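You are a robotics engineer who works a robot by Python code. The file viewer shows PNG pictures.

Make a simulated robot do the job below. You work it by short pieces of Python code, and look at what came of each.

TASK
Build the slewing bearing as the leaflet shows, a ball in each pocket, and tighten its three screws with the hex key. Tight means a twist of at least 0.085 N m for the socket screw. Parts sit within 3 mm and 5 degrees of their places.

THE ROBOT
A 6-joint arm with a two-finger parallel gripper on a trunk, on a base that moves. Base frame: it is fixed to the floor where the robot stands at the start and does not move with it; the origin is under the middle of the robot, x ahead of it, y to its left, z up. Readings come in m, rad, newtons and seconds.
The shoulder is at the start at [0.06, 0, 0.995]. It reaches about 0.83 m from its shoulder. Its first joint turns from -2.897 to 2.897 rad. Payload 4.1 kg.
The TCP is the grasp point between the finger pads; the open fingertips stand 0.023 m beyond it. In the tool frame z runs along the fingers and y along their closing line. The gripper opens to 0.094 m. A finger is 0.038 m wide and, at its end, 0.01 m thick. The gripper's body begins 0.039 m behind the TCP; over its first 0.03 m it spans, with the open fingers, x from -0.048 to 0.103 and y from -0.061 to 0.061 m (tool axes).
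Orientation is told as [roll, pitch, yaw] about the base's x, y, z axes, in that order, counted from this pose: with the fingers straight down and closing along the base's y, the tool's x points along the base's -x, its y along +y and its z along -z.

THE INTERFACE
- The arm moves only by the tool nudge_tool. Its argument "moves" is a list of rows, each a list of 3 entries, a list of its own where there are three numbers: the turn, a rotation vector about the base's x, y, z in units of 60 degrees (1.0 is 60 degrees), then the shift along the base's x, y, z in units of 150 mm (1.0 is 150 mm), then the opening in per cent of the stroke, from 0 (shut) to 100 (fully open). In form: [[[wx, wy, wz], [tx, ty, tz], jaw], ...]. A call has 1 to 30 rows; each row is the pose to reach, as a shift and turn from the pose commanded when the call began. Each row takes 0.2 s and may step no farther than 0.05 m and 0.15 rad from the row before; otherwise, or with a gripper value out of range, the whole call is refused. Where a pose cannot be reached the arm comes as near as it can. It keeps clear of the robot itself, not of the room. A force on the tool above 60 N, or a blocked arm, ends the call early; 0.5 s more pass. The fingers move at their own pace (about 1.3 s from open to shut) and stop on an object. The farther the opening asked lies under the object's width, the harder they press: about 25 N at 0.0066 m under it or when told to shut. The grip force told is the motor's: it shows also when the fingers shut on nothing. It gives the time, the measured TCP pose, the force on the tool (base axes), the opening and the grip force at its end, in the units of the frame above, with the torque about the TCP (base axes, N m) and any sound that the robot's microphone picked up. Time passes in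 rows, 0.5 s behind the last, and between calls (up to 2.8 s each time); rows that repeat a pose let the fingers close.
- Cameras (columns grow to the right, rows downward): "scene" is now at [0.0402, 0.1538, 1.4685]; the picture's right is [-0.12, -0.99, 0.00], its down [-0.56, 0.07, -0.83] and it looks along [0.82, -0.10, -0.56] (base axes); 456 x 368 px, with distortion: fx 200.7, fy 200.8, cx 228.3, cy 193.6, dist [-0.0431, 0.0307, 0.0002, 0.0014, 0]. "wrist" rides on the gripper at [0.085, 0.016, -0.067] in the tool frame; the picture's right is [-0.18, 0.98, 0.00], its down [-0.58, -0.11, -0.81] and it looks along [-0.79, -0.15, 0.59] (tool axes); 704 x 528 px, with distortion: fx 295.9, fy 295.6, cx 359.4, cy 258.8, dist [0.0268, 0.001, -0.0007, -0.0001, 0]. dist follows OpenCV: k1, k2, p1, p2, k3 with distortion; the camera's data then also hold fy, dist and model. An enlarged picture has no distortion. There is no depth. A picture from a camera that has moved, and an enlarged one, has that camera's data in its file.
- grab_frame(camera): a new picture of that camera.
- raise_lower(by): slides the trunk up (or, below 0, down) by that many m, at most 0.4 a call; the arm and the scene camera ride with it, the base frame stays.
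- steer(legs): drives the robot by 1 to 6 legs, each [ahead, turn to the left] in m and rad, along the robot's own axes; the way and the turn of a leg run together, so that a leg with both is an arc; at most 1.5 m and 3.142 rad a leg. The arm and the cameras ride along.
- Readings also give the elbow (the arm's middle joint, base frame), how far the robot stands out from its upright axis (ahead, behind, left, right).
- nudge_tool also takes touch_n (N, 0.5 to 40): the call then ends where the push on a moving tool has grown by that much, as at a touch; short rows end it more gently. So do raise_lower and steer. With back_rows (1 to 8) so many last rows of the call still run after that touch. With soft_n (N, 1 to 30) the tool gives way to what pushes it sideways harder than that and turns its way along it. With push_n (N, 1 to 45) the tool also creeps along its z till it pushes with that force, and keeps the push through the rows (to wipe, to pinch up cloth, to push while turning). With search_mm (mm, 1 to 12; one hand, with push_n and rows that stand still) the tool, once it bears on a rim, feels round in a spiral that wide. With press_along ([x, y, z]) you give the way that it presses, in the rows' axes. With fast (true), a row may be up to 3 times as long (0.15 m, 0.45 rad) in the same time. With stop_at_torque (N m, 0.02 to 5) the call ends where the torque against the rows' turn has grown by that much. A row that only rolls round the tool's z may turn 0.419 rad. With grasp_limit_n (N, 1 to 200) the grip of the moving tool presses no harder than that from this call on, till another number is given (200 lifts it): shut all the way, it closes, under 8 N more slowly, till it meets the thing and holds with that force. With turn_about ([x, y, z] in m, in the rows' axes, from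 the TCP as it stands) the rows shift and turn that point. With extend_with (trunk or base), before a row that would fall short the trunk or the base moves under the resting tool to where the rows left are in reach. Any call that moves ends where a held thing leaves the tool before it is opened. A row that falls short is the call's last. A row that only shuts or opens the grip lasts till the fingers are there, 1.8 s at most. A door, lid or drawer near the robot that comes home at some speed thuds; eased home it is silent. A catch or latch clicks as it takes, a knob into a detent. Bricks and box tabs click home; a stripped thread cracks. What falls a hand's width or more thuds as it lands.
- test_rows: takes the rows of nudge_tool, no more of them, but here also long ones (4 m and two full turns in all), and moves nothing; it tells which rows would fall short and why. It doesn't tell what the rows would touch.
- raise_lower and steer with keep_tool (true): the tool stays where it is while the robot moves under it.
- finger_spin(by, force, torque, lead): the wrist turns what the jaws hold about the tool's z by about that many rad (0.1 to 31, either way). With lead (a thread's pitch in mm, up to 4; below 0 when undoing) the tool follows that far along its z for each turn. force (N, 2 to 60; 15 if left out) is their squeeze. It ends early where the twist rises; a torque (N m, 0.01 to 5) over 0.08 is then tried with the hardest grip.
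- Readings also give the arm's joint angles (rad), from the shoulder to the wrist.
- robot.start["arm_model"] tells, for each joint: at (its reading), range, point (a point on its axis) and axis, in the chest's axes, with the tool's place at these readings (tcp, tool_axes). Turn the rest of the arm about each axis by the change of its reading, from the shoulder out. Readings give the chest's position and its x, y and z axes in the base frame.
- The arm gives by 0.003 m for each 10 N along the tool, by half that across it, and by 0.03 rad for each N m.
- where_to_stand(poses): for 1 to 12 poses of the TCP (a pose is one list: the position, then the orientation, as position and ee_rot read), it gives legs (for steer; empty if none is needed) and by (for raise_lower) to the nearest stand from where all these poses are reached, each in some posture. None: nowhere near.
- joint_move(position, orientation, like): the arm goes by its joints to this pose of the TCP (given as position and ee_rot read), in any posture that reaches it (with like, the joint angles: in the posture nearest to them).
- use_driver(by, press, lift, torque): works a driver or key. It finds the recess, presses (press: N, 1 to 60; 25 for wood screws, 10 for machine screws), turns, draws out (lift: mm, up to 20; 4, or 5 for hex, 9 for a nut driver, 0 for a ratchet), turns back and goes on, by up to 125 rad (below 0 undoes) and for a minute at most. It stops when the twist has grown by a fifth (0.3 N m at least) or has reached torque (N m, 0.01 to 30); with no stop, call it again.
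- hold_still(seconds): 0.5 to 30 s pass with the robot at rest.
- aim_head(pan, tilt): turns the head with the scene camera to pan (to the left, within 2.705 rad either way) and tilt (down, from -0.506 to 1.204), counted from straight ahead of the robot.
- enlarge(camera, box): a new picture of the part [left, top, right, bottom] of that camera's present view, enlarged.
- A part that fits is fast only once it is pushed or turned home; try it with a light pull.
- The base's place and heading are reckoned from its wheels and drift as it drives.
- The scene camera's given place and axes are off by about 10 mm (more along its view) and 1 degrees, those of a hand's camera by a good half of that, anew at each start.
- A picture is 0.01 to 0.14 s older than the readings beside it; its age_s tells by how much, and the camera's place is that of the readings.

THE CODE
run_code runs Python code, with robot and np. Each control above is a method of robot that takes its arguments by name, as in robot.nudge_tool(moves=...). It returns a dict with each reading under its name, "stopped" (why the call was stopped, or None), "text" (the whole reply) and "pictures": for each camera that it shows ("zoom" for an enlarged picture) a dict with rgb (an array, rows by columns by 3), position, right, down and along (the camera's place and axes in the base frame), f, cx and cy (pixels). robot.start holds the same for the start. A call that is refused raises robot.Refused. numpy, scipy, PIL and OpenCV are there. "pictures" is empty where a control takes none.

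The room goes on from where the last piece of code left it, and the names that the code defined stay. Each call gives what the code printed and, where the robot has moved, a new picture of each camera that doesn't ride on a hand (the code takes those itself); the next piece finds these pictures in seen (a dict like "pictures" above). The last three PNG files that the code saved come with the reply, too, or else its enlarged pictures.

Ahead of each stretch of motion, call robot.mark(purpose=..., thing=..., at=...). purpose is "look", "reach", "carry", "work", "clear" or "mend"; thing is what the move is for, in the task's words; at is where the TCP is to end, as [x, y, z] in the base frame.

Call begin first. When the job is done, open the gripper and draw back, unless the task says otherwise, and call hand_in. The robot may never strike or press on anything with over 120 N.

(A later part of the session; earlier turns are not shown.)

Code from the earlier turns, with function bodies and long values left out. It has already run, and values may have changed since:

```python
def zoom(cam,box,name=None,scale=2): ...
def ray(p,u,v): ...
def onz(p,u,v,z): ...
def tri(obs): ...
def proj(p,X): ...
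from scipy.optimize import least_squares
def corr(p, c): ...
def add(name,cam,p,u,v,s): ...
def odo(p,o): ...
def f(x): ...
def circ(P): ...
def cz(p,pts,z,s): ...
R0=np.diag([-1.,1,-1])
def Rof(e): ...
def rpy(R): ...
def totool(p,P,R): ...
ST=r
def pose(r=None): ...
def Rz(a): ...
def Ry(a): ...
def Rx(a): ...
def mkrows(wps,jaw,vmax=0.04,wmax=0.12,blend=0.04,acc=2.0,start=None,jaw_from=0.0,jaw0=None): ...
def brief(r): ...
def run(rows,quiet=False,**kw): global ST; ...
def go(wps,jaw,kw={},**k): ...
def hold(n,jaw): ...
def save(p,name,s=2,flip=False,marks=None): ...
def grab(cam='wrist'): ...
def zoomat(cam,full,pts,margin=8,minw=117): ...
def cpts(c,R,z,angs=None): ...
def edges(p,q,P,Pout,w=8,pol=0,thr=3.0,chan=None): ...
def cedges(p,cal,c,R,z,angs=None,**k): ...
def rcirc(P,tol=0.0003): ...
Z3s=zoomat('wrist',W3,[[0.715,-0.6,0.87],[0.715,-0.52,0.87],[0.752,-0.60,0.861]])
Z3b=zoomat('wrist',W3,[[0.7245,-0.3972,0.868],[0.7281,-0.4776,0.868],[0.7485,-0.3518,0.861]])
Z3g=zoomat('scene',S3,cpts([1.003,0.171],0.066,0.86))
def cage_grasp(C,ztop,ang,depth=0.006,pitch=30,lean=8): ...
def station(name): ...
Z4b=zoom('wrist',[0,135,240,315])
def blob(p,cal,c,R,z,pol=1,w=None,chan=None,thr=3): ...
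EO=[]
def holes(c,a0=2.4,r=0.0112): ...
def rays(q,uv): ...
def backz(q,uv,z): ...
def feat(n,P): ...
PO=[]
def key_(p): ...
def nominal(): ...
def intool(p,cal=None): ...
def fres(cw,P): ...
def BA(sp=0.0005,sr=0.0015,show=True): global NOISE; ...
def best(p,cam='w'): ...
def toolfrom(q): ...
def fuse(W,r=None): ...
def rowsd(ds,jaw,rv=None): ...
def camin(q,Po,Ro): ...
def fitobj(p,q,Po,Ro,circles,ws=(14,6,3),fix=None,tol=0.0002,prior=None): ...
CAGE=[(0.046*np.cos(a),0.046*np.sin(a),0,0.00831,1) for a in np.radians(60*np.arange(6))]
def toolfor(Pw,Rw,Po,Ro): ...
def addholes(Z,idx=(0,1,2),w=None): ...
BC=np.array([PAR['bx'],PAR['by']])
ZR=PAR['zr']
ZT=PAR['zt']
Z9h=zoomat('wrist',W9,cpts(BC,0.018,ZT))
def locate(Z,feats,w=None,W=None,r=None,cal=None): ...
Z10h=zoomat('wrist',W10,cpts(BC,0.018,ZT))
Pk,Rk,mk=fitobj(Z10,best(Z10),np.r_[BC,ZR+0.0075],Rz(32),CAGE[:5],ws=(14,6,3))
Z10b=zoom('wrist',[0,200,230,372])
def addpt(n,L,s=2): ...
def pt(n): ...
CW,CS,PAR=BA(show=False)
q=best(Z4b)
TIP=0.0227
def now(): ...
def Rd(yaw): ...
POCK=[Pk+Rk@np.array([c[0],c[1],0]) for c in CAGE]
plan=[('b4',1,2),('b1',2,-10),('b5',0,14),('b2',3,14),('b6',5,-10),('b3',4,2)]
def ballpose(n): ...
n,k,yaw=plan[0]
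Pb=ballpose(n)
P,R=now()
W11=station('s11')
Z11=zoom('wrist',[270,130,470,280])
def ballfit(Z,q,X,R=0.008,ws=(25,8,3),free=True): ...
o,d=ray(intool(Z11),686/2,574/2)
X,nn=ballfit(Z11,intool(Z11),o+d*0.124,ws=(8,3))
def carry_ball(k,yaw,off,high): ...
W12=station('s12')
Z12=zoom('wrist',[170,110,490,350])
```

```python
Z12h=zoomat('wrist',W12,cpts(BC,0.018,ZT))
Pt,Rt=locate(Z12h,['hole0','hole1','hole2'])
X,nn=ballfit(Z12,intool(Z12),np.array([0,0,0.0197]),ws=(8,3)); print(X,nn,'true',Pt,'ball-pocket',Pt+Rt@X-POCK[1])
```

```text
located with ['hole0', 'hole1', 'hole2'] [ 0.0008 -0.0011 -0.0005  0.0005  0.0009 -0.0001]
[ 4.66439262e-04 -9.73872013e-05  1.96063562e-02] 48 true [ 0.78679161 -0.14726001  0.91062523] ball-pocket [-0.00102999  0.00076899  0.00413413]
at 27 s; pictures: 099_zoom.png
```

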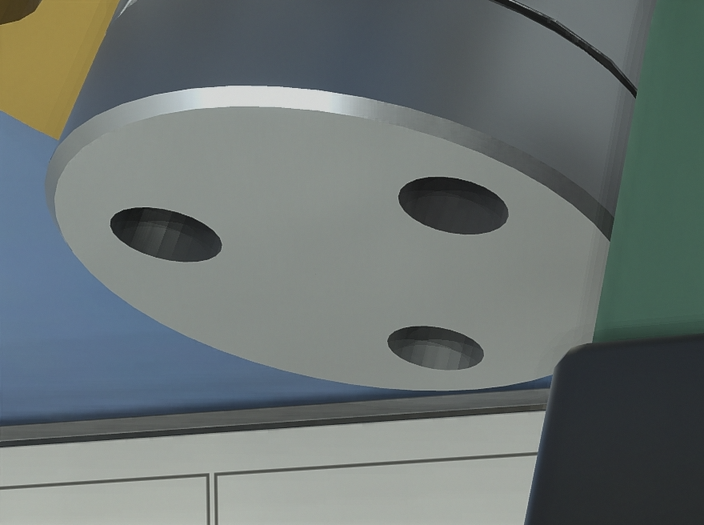

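```python
def release_and_fetch(n,yaw,high):
    P,R=now(); Pb=ballpose(n)
    robot.mark(purpose='clear',thing='ball',at=[P[0],P[1],high])
    run(hold(1,0.021),quiet=True)
    robot.mark(purpose='reach',thing='ball',at=list(Pb))
    rows=mkrows([(np.r_[P[:2],high],R),(np.r_[Pb[:2],min(high,0.945)],Rd(yaw)),(Pb,Rd(yaw))],0.025,blend=0.018,start=(P,R),jaw_from=0.4,jaw0=0.021)
    run(rows,quiet=True)
    W=grab(); Z=zoom('wrist',[270,130,470,280]); X,nn=ballfit(Z,intool(Z),np.array([0,0,0.0197])); print(n,'ball in tool',X.round(4),nn,ST['stopped'],ST['wrist_force'])
    assert nn>25 and abs(X[0])<0.004 and abs(X[1])<0.003 and 0.017<X[2]<0.0215 and ST['stopped'] is None
    run(hold(1,0.011),quiet=True); print('grip',ST['opening'],ST['gripper_force']); assert ST['opening']>0.013
    return np.array([X[0],0,0])
off=release_and_fetch('b1',-10,0.972)
Pp=carry_ball(2,-10,off,0.968)
W13=station('s13'); Z13=zoom('wrist',[170,110,490,350]); save(Z13,'a.png')
```

```text
b1 ball in tool [0.0007 0.0014 0.0196] 60 None [0.6, 0.7, 0.6]
grip 0.0143 13.0
{'stopped': None, 'time_s': 34.1, 'position': [0.7497, -0.1724, 0.9121], 'ee_rot': [0.003, -0.003, -0.177], 'wrist_force': [-0.2, -0.4, 4.9], 'ft_torque': [-0.05, 0.08, 0.0], 'opening': 0.0143, 'gripper_force': 12.4, 'joint angles': [0.279, 0.038, 0.0, 2.337, 0.002, 0.764, -0.07]}
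  | ["joints allow a turn about the tool's z of: [2.967, -2.793]"]
aim [ 0.7489 -0.1727  0.911 ]
s13 cam in tool [ 0.0862  0.0159 -0.0652] [-0.7917 -0.1503  0.5921] [-0.184   0.9829  0.0035] chest [0.3897, -0.0999, 0.9954]
at 34 s; pictures: scene, a.png
```

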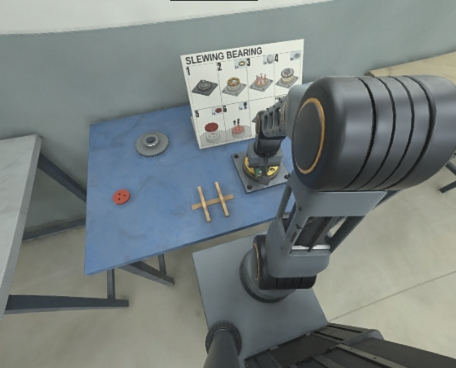

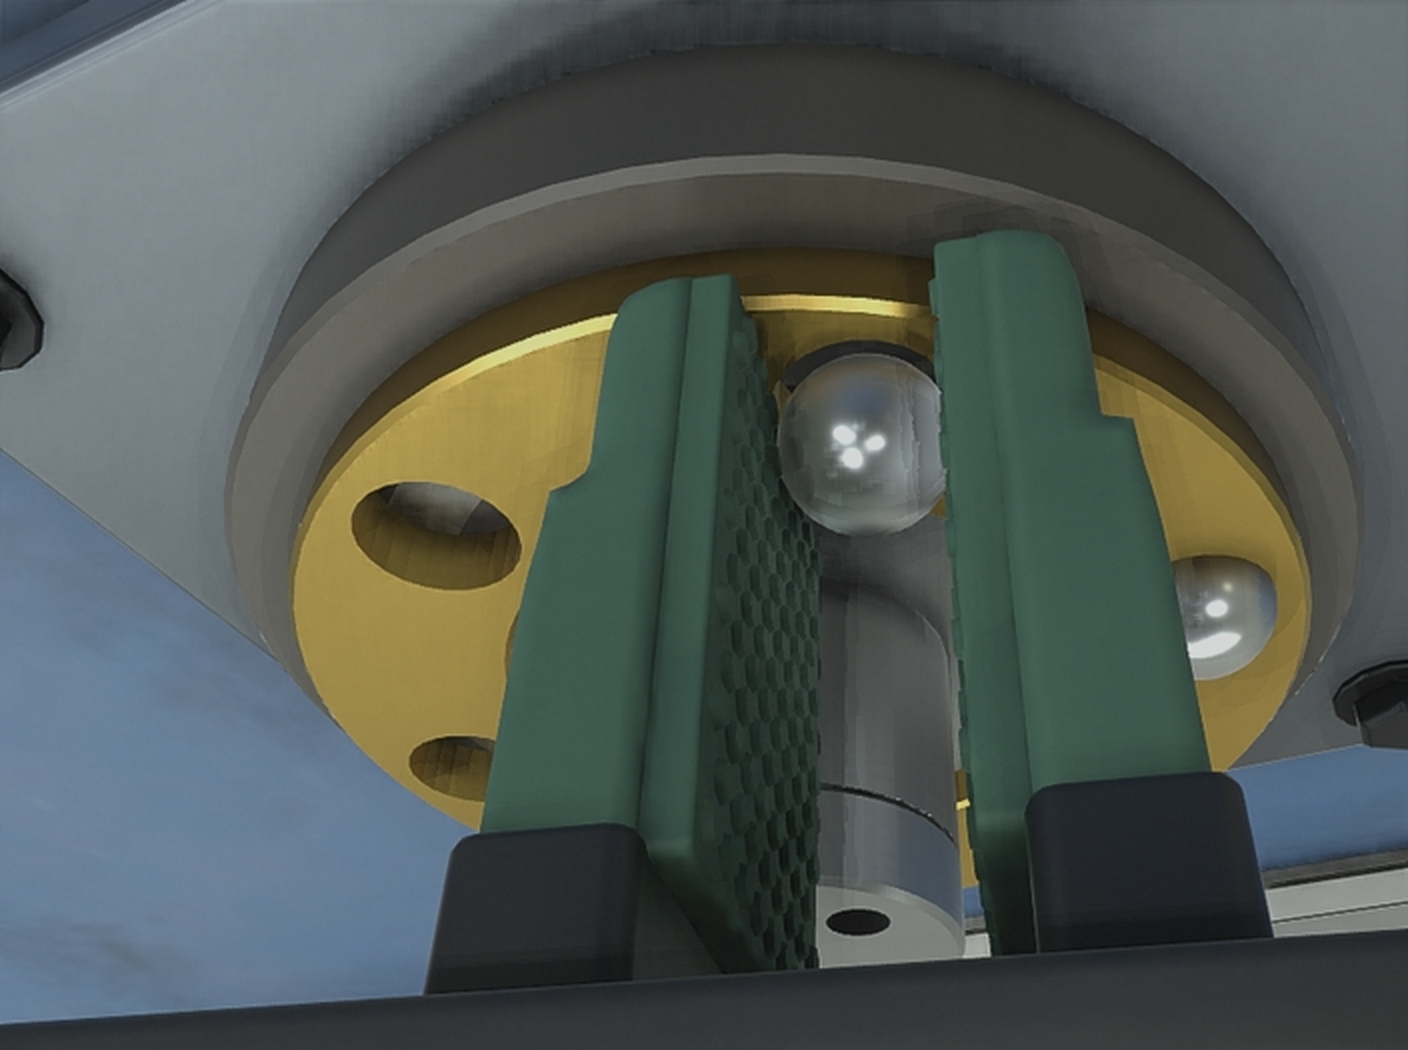

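```python
Pt,Rt=fuse(W13)
Pk2,Rk2,mk=fitobj(Z13,intool(Z13),Rt.T@(Pk-Pt),Rt.T@Rk,[CAGE[3],(0,0,0,0.0573,-1,np.r_[np.arange(40,100,3)]),(0,0,0,0.0573,-1,np.r_[np.arange(150,230,3)])],ws=(8,3),prior=[.003,.003,.003,.003,.003,.01])
print(Pt,Pt+Rt@Pk2-Pk,'tip above cage',(Rk2.T@(np.array([0,0,TIP])-Pk2))[2])
def carry_ball(k,yaw,off,high):
    P,R=now(); Rp=Rd(yaw)
    Pp=np.r_[POCK[k][:2]-(Rp@off)[:2],ZR+0.0075+0.003+TIP]
    robot.mark(purpose='carry',thing='ball',at=list(Pp))
    run(mkrows([(np.r_[P[:2],min(high,0.95)],R),(np.r_[Pp[:2],high],Rp),(Pp,Rp)],0.011,blend=0.015,start=(P,R)),quiet=True)
    P,R=now(); print('pocket',k,'off',(P-Pp).round(4),ST['wrist_force'],ST['opening'],ST['stopped']); assert np.linalg.norm((P-Pp)[:2])<0.0025 and ST['opening']>0.013
    return Pp
off=release_and_fetch('b5',14,0.965)
P,R=now(); Rp=Rd(14); Pp=np.r_[POCK[0][:2]-(Rp@off)[:2],ZR+0.0105+TIP]
robot.mark(purpose='carry',thing='ball',at=list(Pp))
run(mkrows([(np.r_[P[:2],0.965],R),(np.r_[Pp[:2],0.972],Rp),(Pp,Rp)],0.011,blend=0.018,start=(P,R)))
W14=station('s14'); print((fuse(W14)[0]-Pp).round(4)); Z14=zoom('wrist',[170,60,490,300]); save(Z14,'a.png')
```

```text
fit: n 77 inliers 70 median mm 0.035
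[ 0.74902717 -0.17224521  0.91117251] [-0.00047135  0.00077964  0.00082607] tip above cage 0.0009998925399648242
b5 ball in tool [0.0002 0.0003 0.0175] 60 None [0.4, 0.6, 0.9]
grip 0.0143 12.8
{'stopped': None, 'time_s': 41.9, 'position': [0.8265, -0.1698, 0.9129], 'ee_rot': [0.001, -0.001, 0.245], 'wrist_force': [0.1, 0.1, -0.8], 'ft_torque': [0.04, 0.0, -0.02], 'opening': 0.0143, 'gripper_force': 12.9, 'joint angles': [0.223, 0.239, 0.0, 2.068, 0.0, 0.834, -0.433]}
  | ["joints allow a turn about the tool's z of: [3.316, -2.443]"]
s14 cam in tool [ 0.0845  0.0148 -0.0676] [-0.7913 -0.1521  0.5923] [-0.1874  0.9823  0.002 ] chest [0.3899, -0.1, 0.9953]
[-0.0011 -0.0005  0.0007]
at 42 s; pictures: scene, a.png
```

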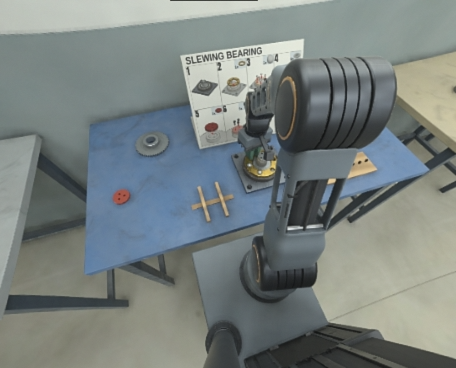

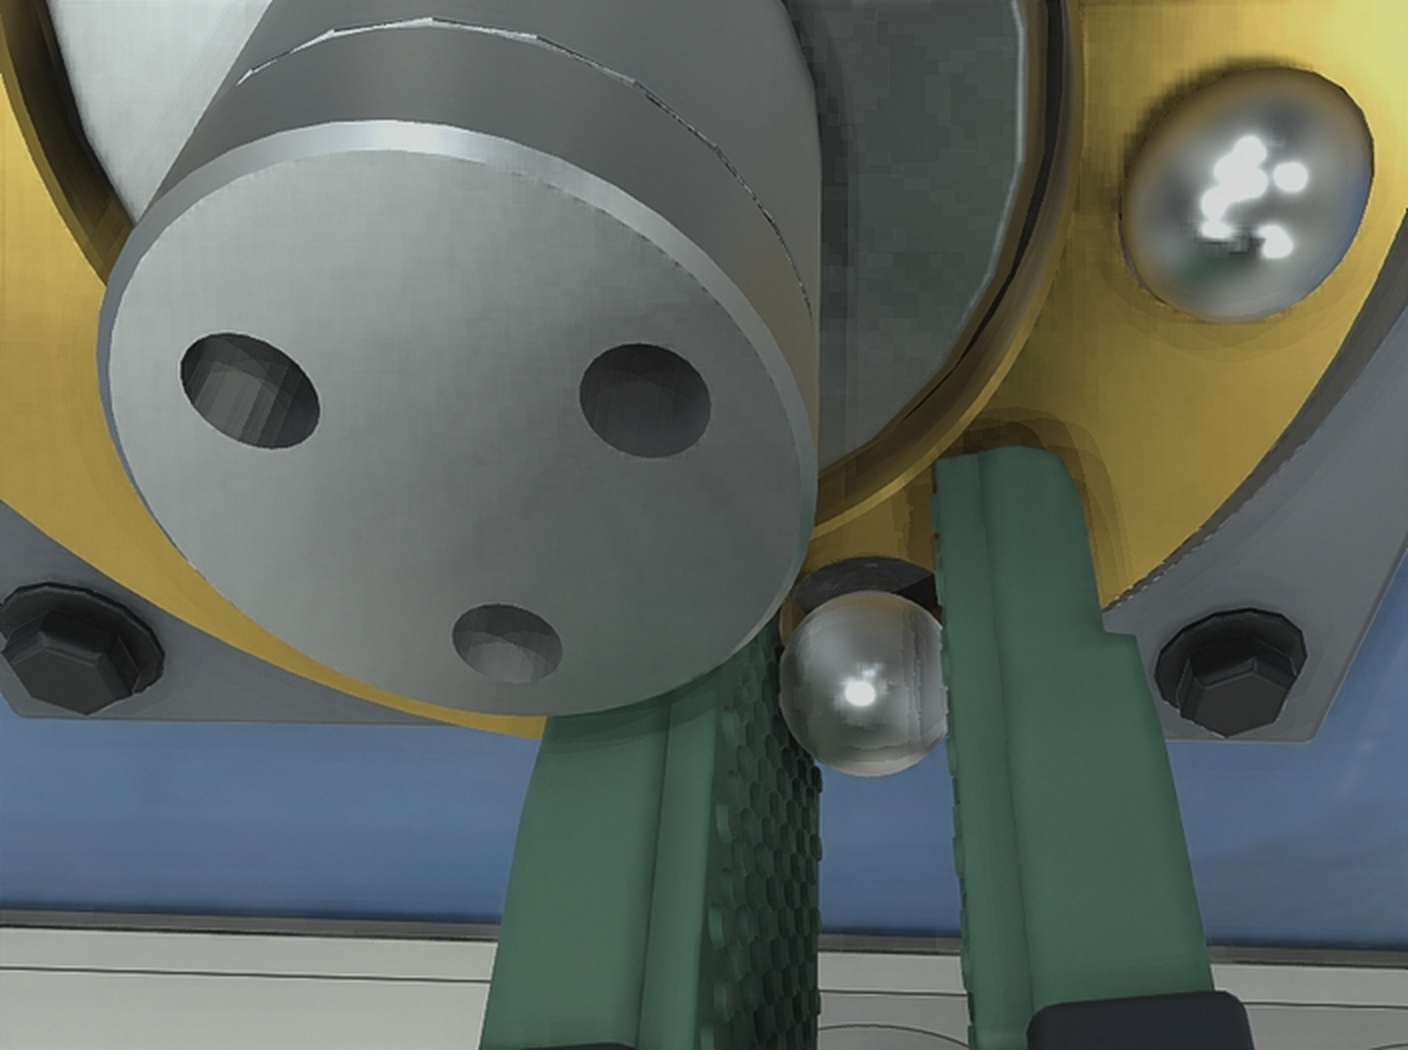

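```python
addholes(Z14); addholes(Z12h)
Pt,Rt=locate(Z14,['hole0','hole1','hole2']); X,nn=ballfit(Z14,intool(Z14),np.array([0,0,0.0175]),ws=(8,3)); e=Pt+Rt@X-POCK[0]; print('ball-pocket',e,'tip above cage',Pt[2]-TIP-POCK[0][2])
run(rowsd([[-e[0]*0.7,-e[1]*0.7,-0.0015]],0.011),quiet=True)
off=release_and_fetch('b2',14,0.972)
Pp=carry_ball(3,14,off,0.95)
W15=station('s15'); Z15=zoom('wrist',[190,110,510,350]); save(Z15,'a.png')
```

```text
0 [ 0.00125 -0.00082] 0.00321 30
1 [ 0.00102 -0.00066] 0.00321 36
2 [ 0.00101 -0.00094] 0.00321 36
0 [-0.0017   0.00042] 0.00312 36
1 [-0.0015   0.00029] 0.00312 36
2 [-0.00152  0.00057] 0.00312 36
located with ['hole0', 'hole1', 'hole2'] [ 0.0002  0.0016 -0.0003  0.0005 -0.0009  0.0001]
ball-pocket [-0.00133218 -0.00050054  0.00846956] tip above cage 0.003017346967282619
b2 ball in tool [-0.0009 -0.0002  0.019 ] 60 None [-1.5, 0.7, 0.5]
grip 0.0148 10.0
pocket 3 off [0.0011 0.0006 0.0013] [0.1, 1.2, -0.3] 0.0147 None
s15 cam in tool [ 0.0855  0.0171 -0.0671] [-0.7923 -0.1488  0.5917] [-1.842e-01  9.829e-01  6.000e-04] chest [0.3899, -0.1, 0.9953]
at 50 s; pictures: scene, a.png
```

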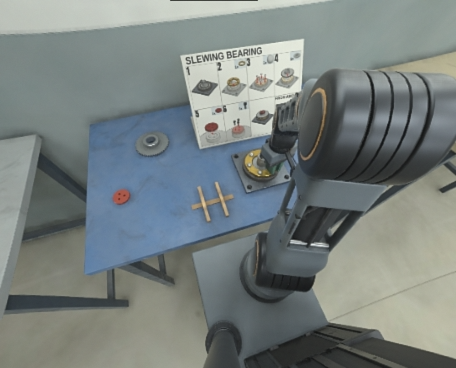

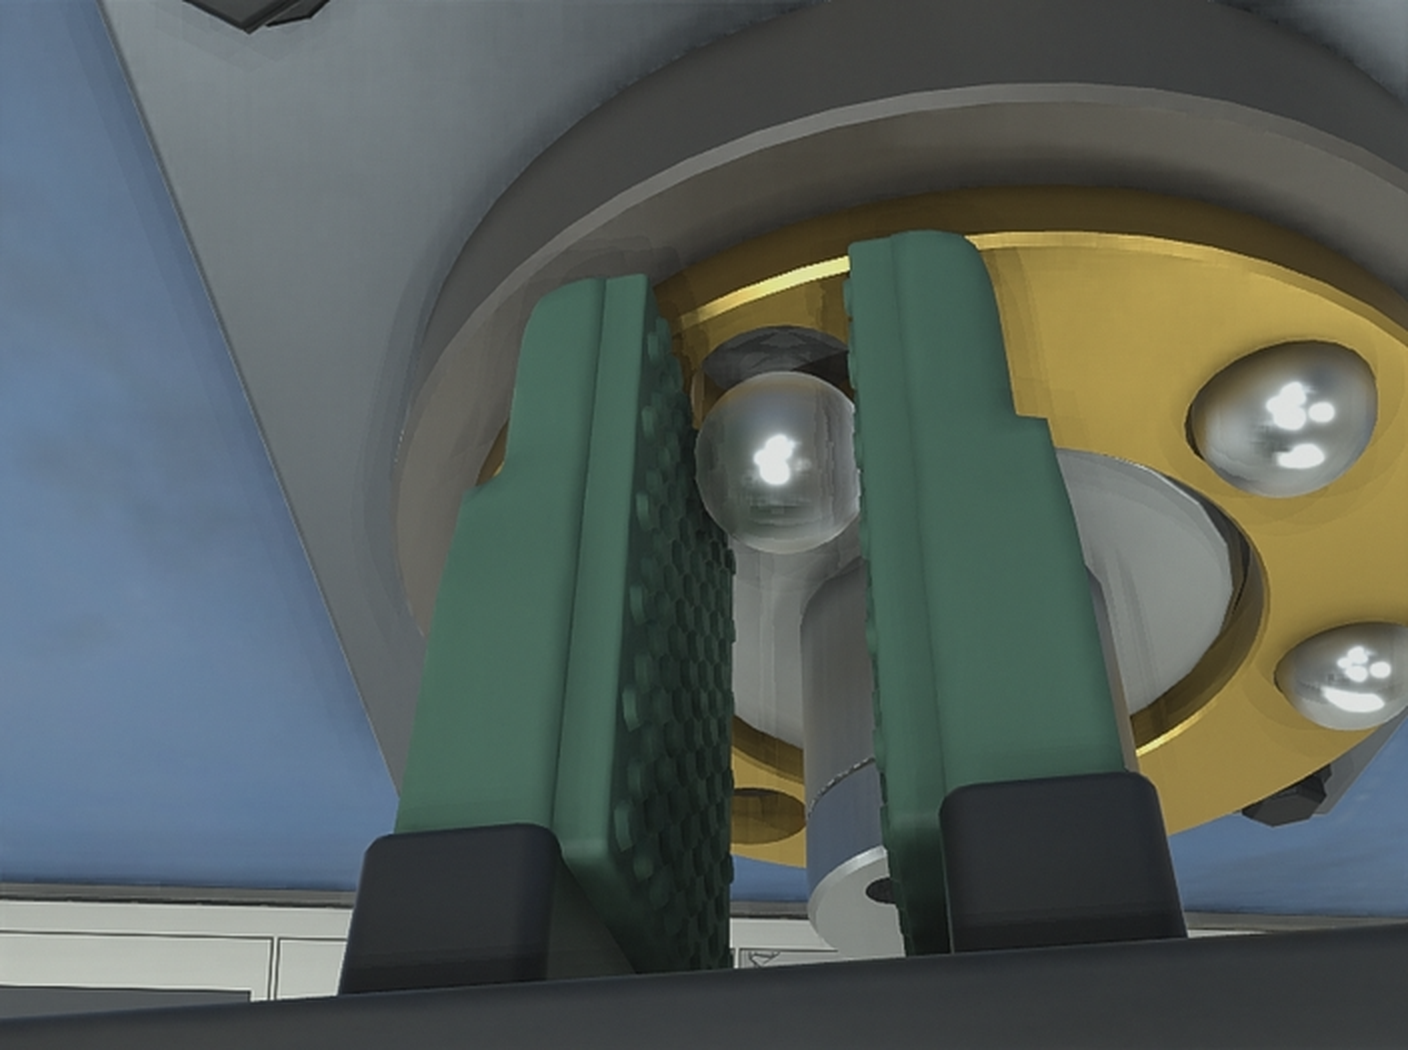

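```python
def settle(Pp):
    P,R=now(); e=Pp-[0,0,0.001]-P; run(rowsd([e*0.8],0.011),quiet=True)
settle(Pp)
off=release_and_fetch('b6',-10,0.95)
Pp=carry_ball(5,-10,off,0.95)
W16=station('s16'); Z16=zoom('wrist',[260,50,600,305]); save(Z16,'a.png')
```

```text
b6 ball in tool [ 0.0007 -0.001   0.0199] 60 None [-0.5, -0.6, -0.1]
grip 0.0145 12.6
pocket 5 off [ 0.0001 -0.0013 -0.001 ] [-0.3, 0.7, -0.4] 0.0145 None
s16 cam in tool [ 0.0839  0.0165 -0.0656] [-0.793  -0.1492  0.5906] [-1.852e-01  9.827e-01 -3.000e-04] chest [0.3899, -0.1, 0.9953]
at 58 s; pictures: scene, a.png
```

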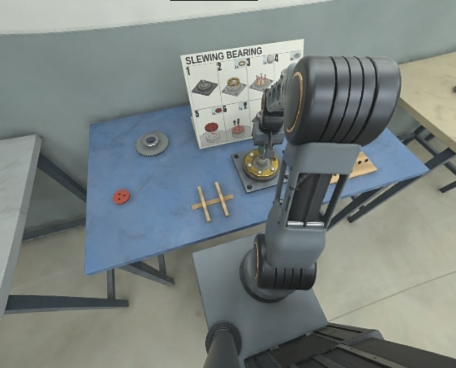

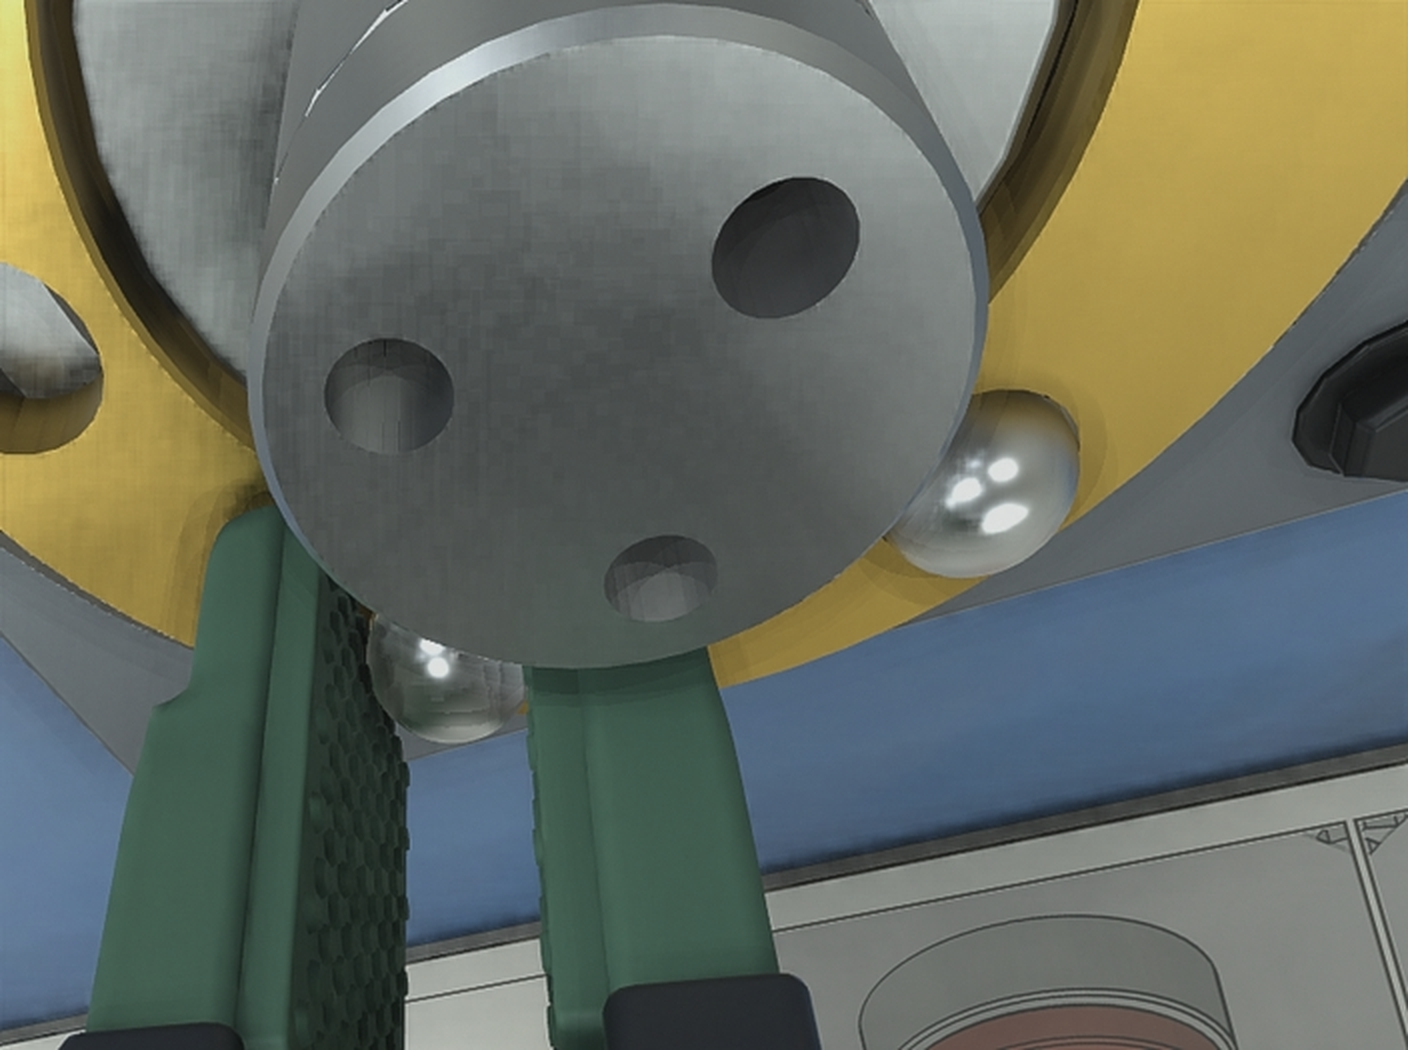

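```python
addholes(Z16)
settle(Pp)
off=release_and_fetch('b3',2,0.95)
W17=station('s17'); Z17s=zoom('wrist',[0,130,260,325]); Z17k=zoomat('wrist',W17,[[0.8439,-0.5841,0.852],[0.8921,-0.4667,0.852]])
Pp=carry_ball(4,2,off,0.95)
W18=station('s18'); Z18=zoom('wrist',[280,110,600,350]); save(Z18,'a.png'); save(Z17s,'b.png')
```

```text
0 [ 0.00118 -0.00049] 0.00318 25
1 [ 0.00114 -0.00047] 0.00318 36
2 [ 0.00116 -0.00053] 0.00318 29
b3 ball in tool [-0.     -0.0005  0.0201] 60 None [0.0, -0.3, -0.8]
grip 0.0144 13.0
s17 cam in tool [ 0.085   0.0162 -0.0669] [-0.7931 -0.1486  0.5907] [-0.1853  0.9827 -0.0016] chest [0.3898, -0.1, 0.9953]
pocket 4 off [ 0.0004 -0.001  -0.0006] [-0.6, -0.7, -0.4] 0.0144 None
s18 cam in tool [ 0.0826  0.0164 -0.0673] [-0.7927 -0.1489  0.5911] [-0.1853  0.9827 -0.001 ] chest [0.3898, -0.0999, 0.9953]
at 66 s; pictures: scene, a.png, b.png
```

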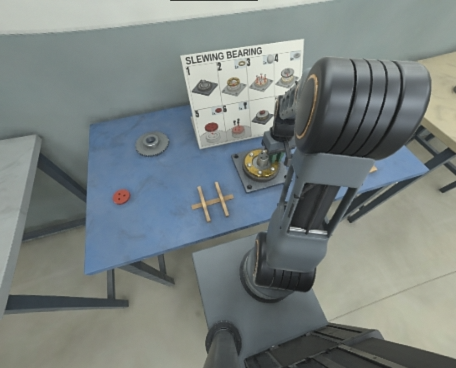

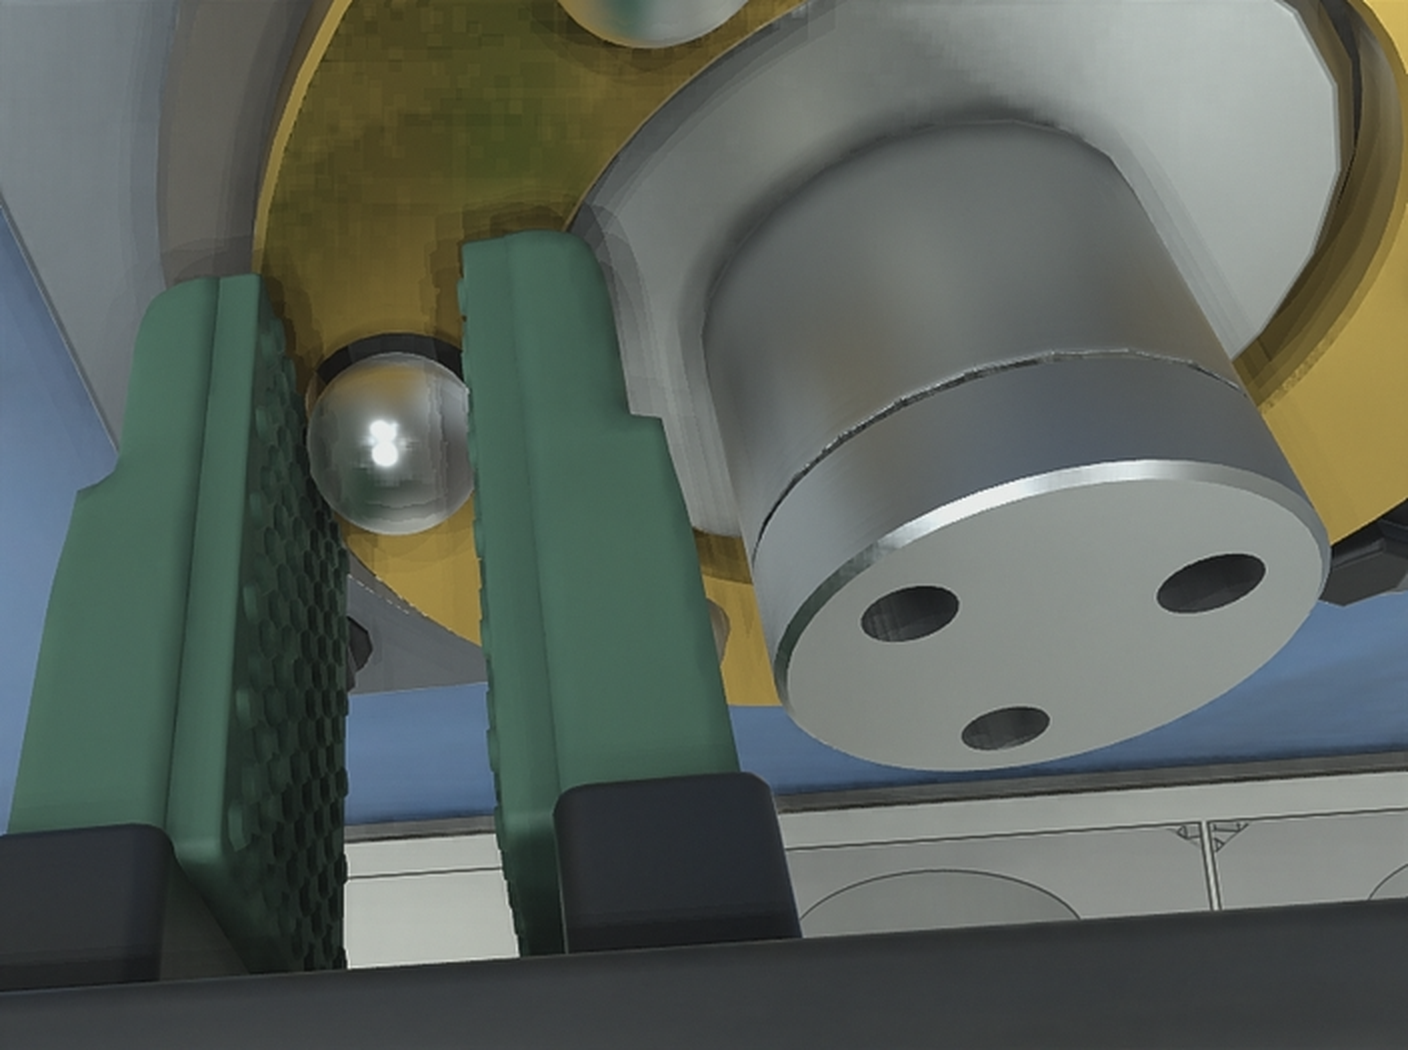

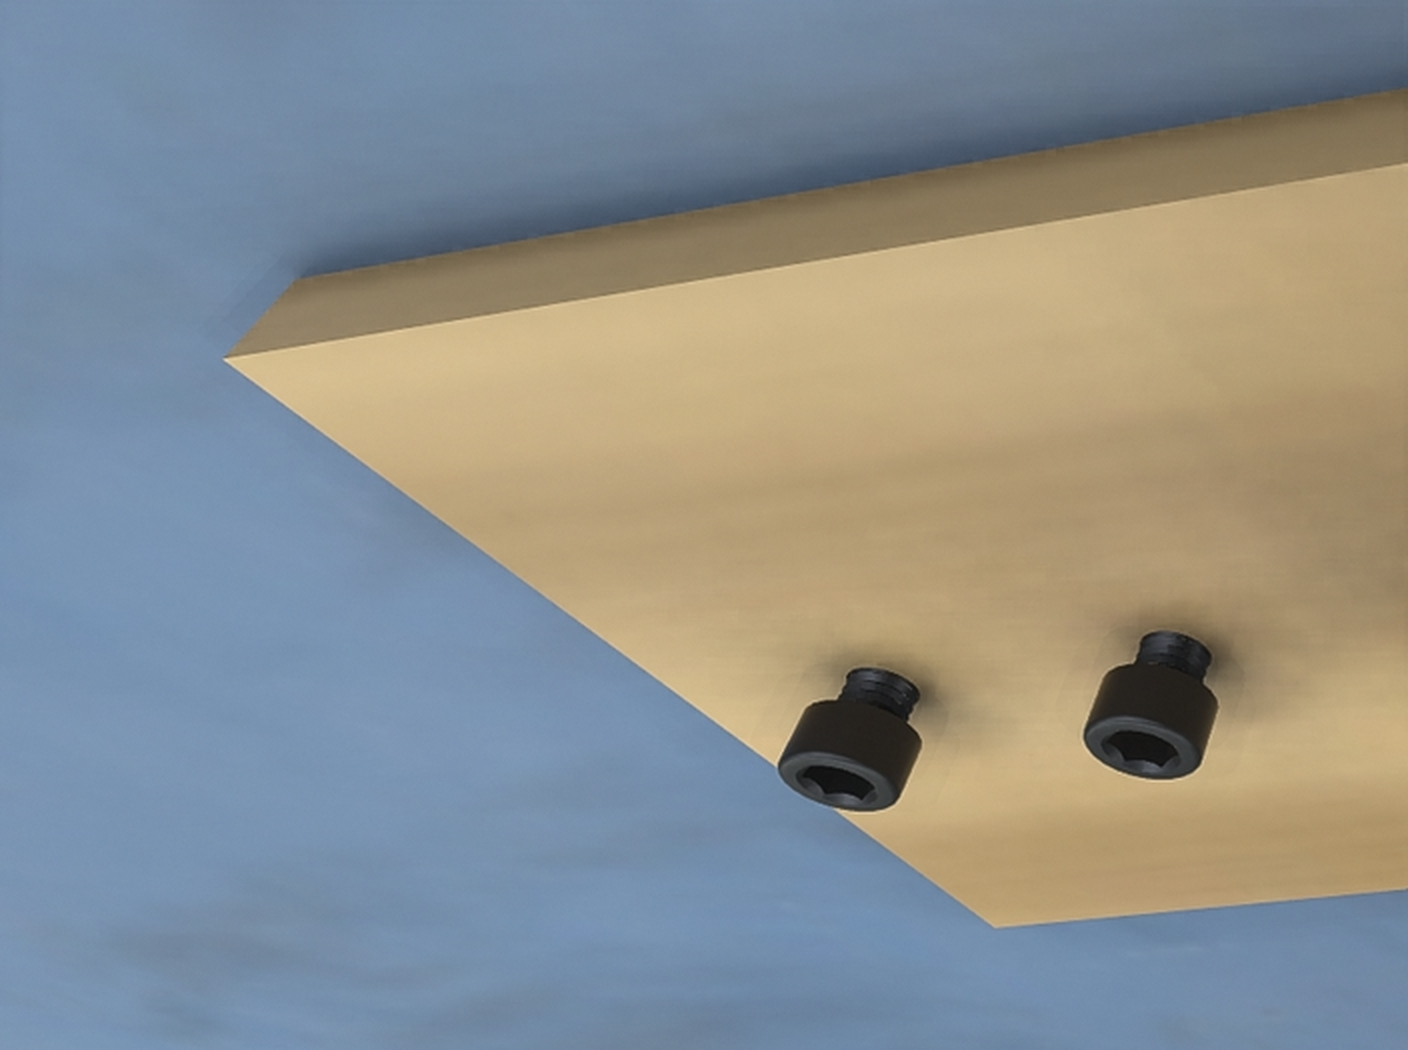

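```python
addholes(Z18)
TP,TR=nominal(); CW,CS,PAR=BA(show=False); print(CW.round(4),CS.round(4),[round(PAR[k],5) for k in('bx','by','zr','zt','ha','fz')])
BC=np.array([PAR['bx'],PAR['by']]); ZR=PAR['zr']; ZT=PAR['zt']
q=best(Z3g,'s')
for z in (0.874,):
    e=cedges(Z3g,CS,np.array([1.005,0.171]),0.0185,z,w=14); c,R,m=rcirc(backz(q,e,z),0.0003); print(c,R,m.sum())
GC=c
P,R=now()
robot.mark(purpose='clear',thing='ball',at=[P[0],P[1],0.965])
run(rowsd([(Pp-P)*[0.7,0.7,0]],0.011)+rowsd([(Pp-P)*[0.7,0.7,0]],0.021),quiet=True)
P,R=now()
Pg=np.r_[GC,0.858+0.003+TIP]; Ppre=Pg+[-0.025,-0.012,0.06]
rows=mkrows([(np.r_[P[:2],0.975],R),([0.82,0.10,0.975],Rd(20)),(Ppre,Rd(25))],0.078,blend=0.025,start=(P,R),jaw_from=0.25,jaw0=0.021)
print(len(rows),robot.test_rows(moves=rows)['text'])
robot.mark(purpose='reach',thing='gear',at=list(Pg))
run(rows)
W19=station('s19'); Z19=zoomat('wrist',W19,cpts(GC,0.066,0.858)); save(Z19,'a.png')
S19=grab('scene'); Z19s=zoomat('scene',S19,cpts(BC,0.066,ZR+0.01)); save(Z19s,'b.png')
```

```text
0 [2.06e-03 2.00e-05] 0.00318 36
1 [0.0019  0.00015] 0.00319 36
2 [ 1.85e-03 -9.00e-05] 0.00319 36
[-0.0045  0.0056 -0.007  -0.0037 -0.001   0.0046] [-0.0056  0.0107 -0.0064  0.0046 -0.0091 -0.005 ] [0.78861, -0.19518, 0.87996, 0.92048, 2.27403, 0.02257]
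[1.00842173 0.17227766] 0.018296855726483804 50
17 every row is in reach
{'stopped': None, 'time_s': 70.2, 'position': [0.9843, 0.1616, 0.9427], 'ee_rot': [0.0, 0.007, 0.437], 'wrist_force': [0.2, 0.2, 0.6], 'ft_torque': [0.03, 0.03, -0.03], 'opening': 0.078, 'gripper_force': 0.0, 'joint angles': [-0.419, 0.853, 0.0, 0.981, 0.0, 1.312, 0.016]}
  | ["joints allow a turn about the tool's z of: [2.967, -2.967]"]
s19 cam in tool [ 0.0854  0.0159 -0.0666] [-0.7933 -0.1471  0.5909] [-1.822e-01  9.833e-01  2.000e-04] chest [0.3901, -0.0997, 0.9953]
at 70 s; pictures: scene, a.png, b.png
```

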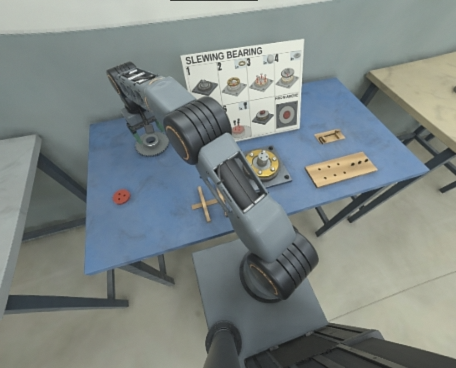

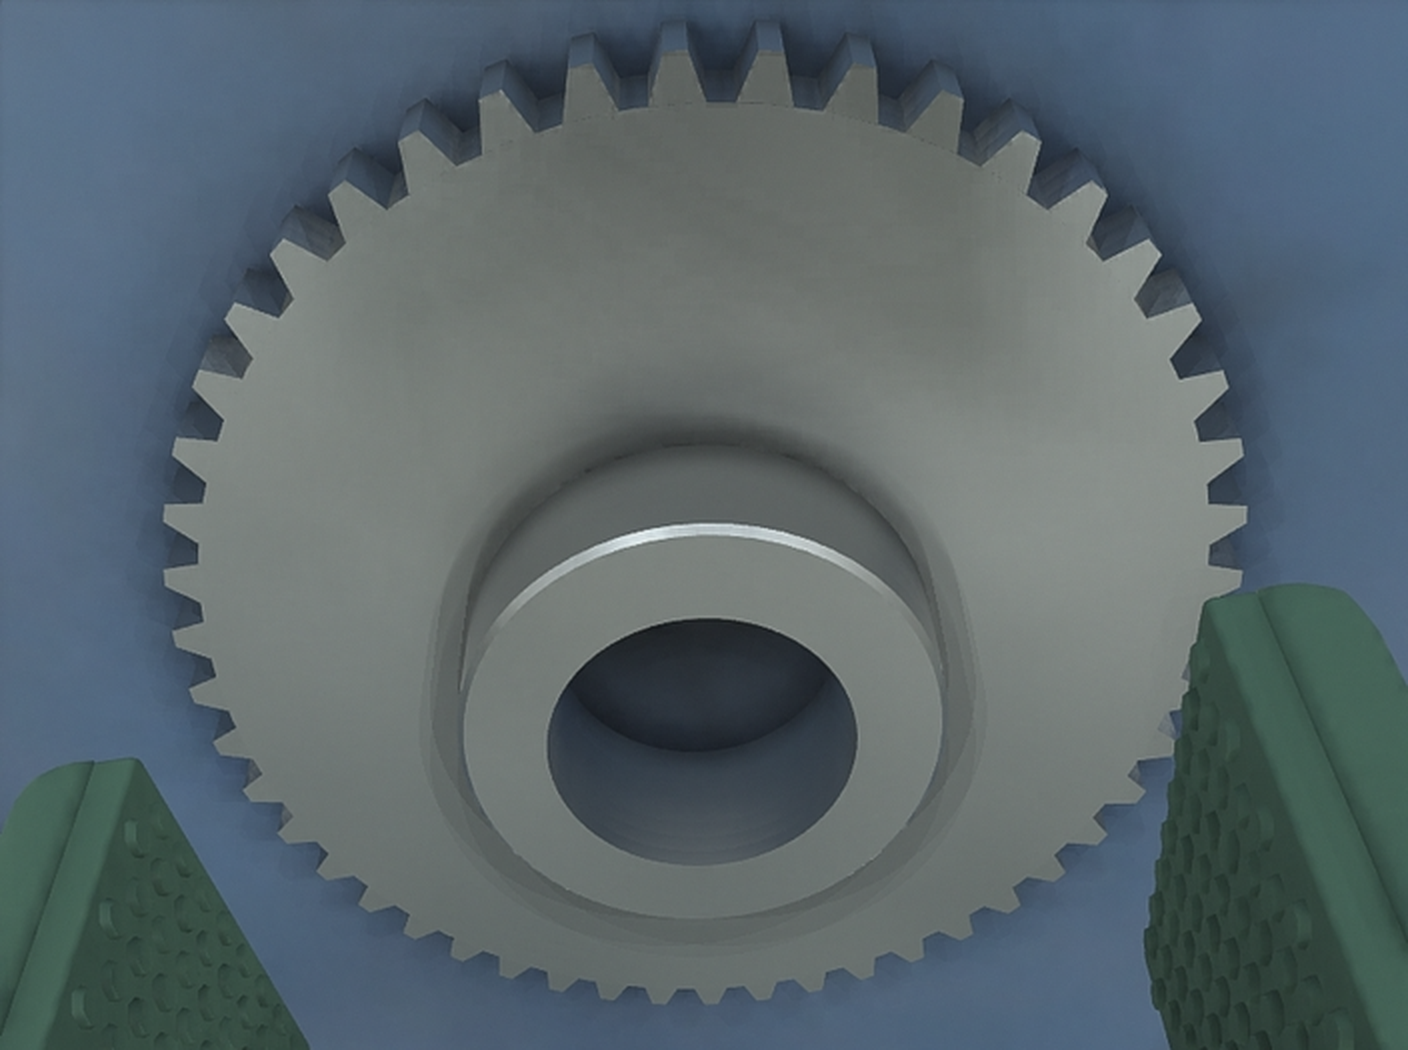

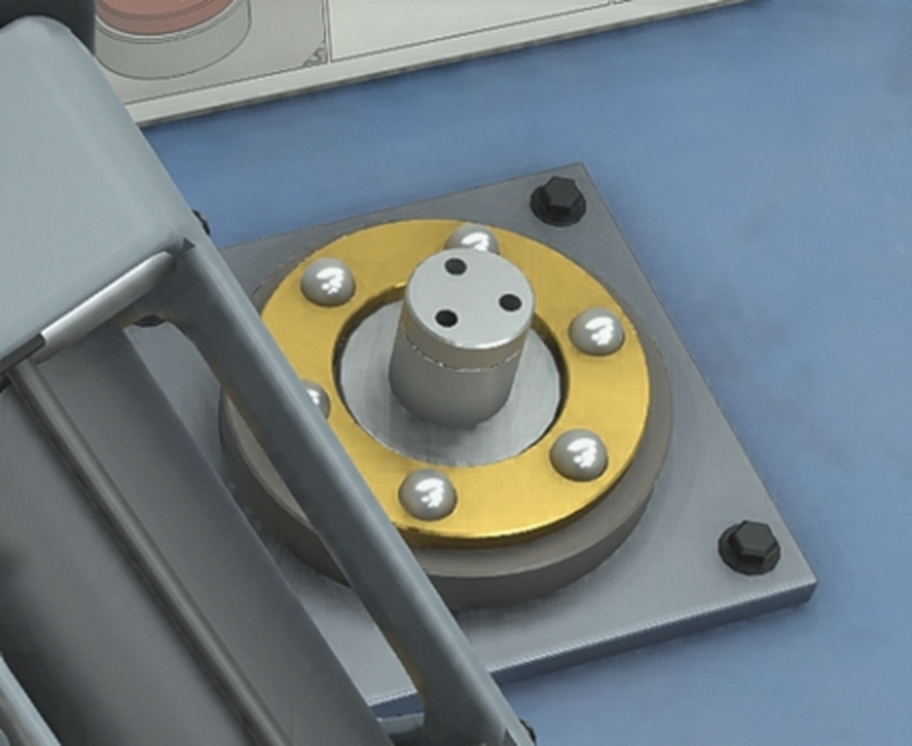

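```python
q=corr(Z19,CW)
print(cz(q,[(547,745),(702,619),(857,737),(702,865)],0.874,2))
b=blob(Z19,CW,cz(q,[(547,745),(702,619),(857,737),(702,865)],0.874,2)[0],0.0183,0.874,w=8); print(b[:2],len(b[2]))
EO.append(('gb','w',Z19,b[2])); e=cedges(Z3g,CS,GC,0.0183,0.874,w=5); c,R,m=rcirc(backz(best(Z3g,'s'),e,0.874),0.0002); EO.append(('gb','s',Z3g,e[m]))
PAR.update(gb_x=b[0][0],gb_y=b[0][1],gb_z=0.874,gb_r=0.0183)
CW,CS,PAR=BA(show=False); print([round(PAR[k],5) for k in('gb_x','gb_y','gb_z','gb_r')],NOISE[key_(Z19)].round(4))
q=best(Z19); GC=np.array([PAR['gb_x'],PAR['gb_y']]); GZ=PAR['gb_z']
for dz in (0.014,0.016,0.018): print(dz,'root',cz(q,[(718,102),(203,490),(1208,492),(700,989),(395,200),(1040,200)],GZ-dz,2),'hubfoot',cz(q,[(702,444),(560,483),(850,483)],GZ-dz,2))
for dz in (0.020,0.022,0.024): print(dz,'bore bottom',cz(q,[(700,752),(575,692),(825,690)],GZ-dz,2), 'tooth',onz(q,677/2,21/2,GZ-dz).round(4))
print('tooth top',onz(q,677/2,52/2,GZ-0.016).round(4),'hub',cz(q,[(464,740),(702,536),(941,730),(700,917)],GZ,2))
```

```text
(array([1.0084, 0.1723]), np.float64(0.0183), 3e-05)
(array([1.00827345, 0.17217234]), np.float64(0.018312626916393095)) 36
[1.00825, 0.17222, 0.87412, 0.0183] [-0.0001  0.0001  0.0001  0.      0.      0.    ]
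0.014 root (array([1.0069, 0.1718]), np.float64(0.0601), 0.0001) hubfoot (array([1.0091, 0.1724]), np.float64(0.0309), 0.0)
0.016 root (array([1.0083, 0.1723]), np.float64(0.061), 0.0001) hubfoot (array([1.0106, 0.1729]), np.float64(0.0313), 0.0)
0.018 root (array([1.0097, 0.1728]), np.float64(0.0618), 0.0001) hubfoot (array([1.012 , 0.1734]), np.float64(0.0318), 0.0)
0.02 bore bottom (array([1.0064, 0.1722]), np.float64(0.0183), 0.0) tooth [0.9459 0.1513 0.8541]
0.022 bore bottom (array([1.0077, 0.1727]), np.float64(0.0185), 0.0) tooth [0.9464 0.1515 0.8521]
0.024 bore bottom (array([1.0091, 0.1731]), np.float64(0.0188), 0.0) tooth [0.947  0.1517 0.8501]
tooth top [0.947  0.1516 0.8581] hub (array([1.0082, 0.1723]), np.float64(0.028), 5e-05)
at 70 s; pictures: none, as the robot has not moved
```

```python
Pt,Rt=fuse(W19)
Pg=np.r_[GC,GZ-0.016+0.0035+TIP]
robot.mark(purpose='reach',thing='gear',at=list(Pg))
run(mkrows([(Pg+[0,0,0.025],Rd(25)),(Pg,Rd(25))],0.070,vmax=0.03,blend=0.012,start=(Pt,Rt)))
W20=station('s20'); Z20=zoomat('wrist',W20,cpts(GC,0.03,GZ))
GEAR=[(0,0,0,0.0183,1,np.arange(0,360,4))]
Pt,Rt=fuse(W20)
Pq,Rq,mk=fitobj(Z20,intool(Z20),Rt.T@(np.r_[GC,GZ]-Pt),Rt.T,GEAR,ws=(25,8,3),prior=[.01,.01,.01,.003,.003,.003]); print('gear top in tool',Pq)
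save(Z20,'a.png',marks=mk)
```

```text
{'stopped': None, 'time_s': 71.7, 'position': [1.0076, 0.1716, 0.8843], 'ee_rot': [-0.001, -0.006, 0.437], 'wrist_force': [0.1, 1.1, 0.1], 'ft_torque': [-0.01, 0.01, 0.04], 'opening': 0.0697, 'gripper_force': 0.0, 'joint angles': [-0.417, 1.026, 0.0, 0.841, 0.0, 1.267, 0.014]}
  | ["joints allow a turn about the tool's z of: [2.967, -2.967]"]
s20 cam in tool [ 0.0847  0.0157 -0.0674] [-0.7928 -0.1476  0.5914] [-0.1839  0.9829 -0.0011] chest [0.3898, -0.0999, 0.9953]
fit: n 73 inliers 73 median mm 0.004
gear top in tool [-0.00028319 -0.00024451  0.01061996]
at 72 s; pictures: scene, a.png
```

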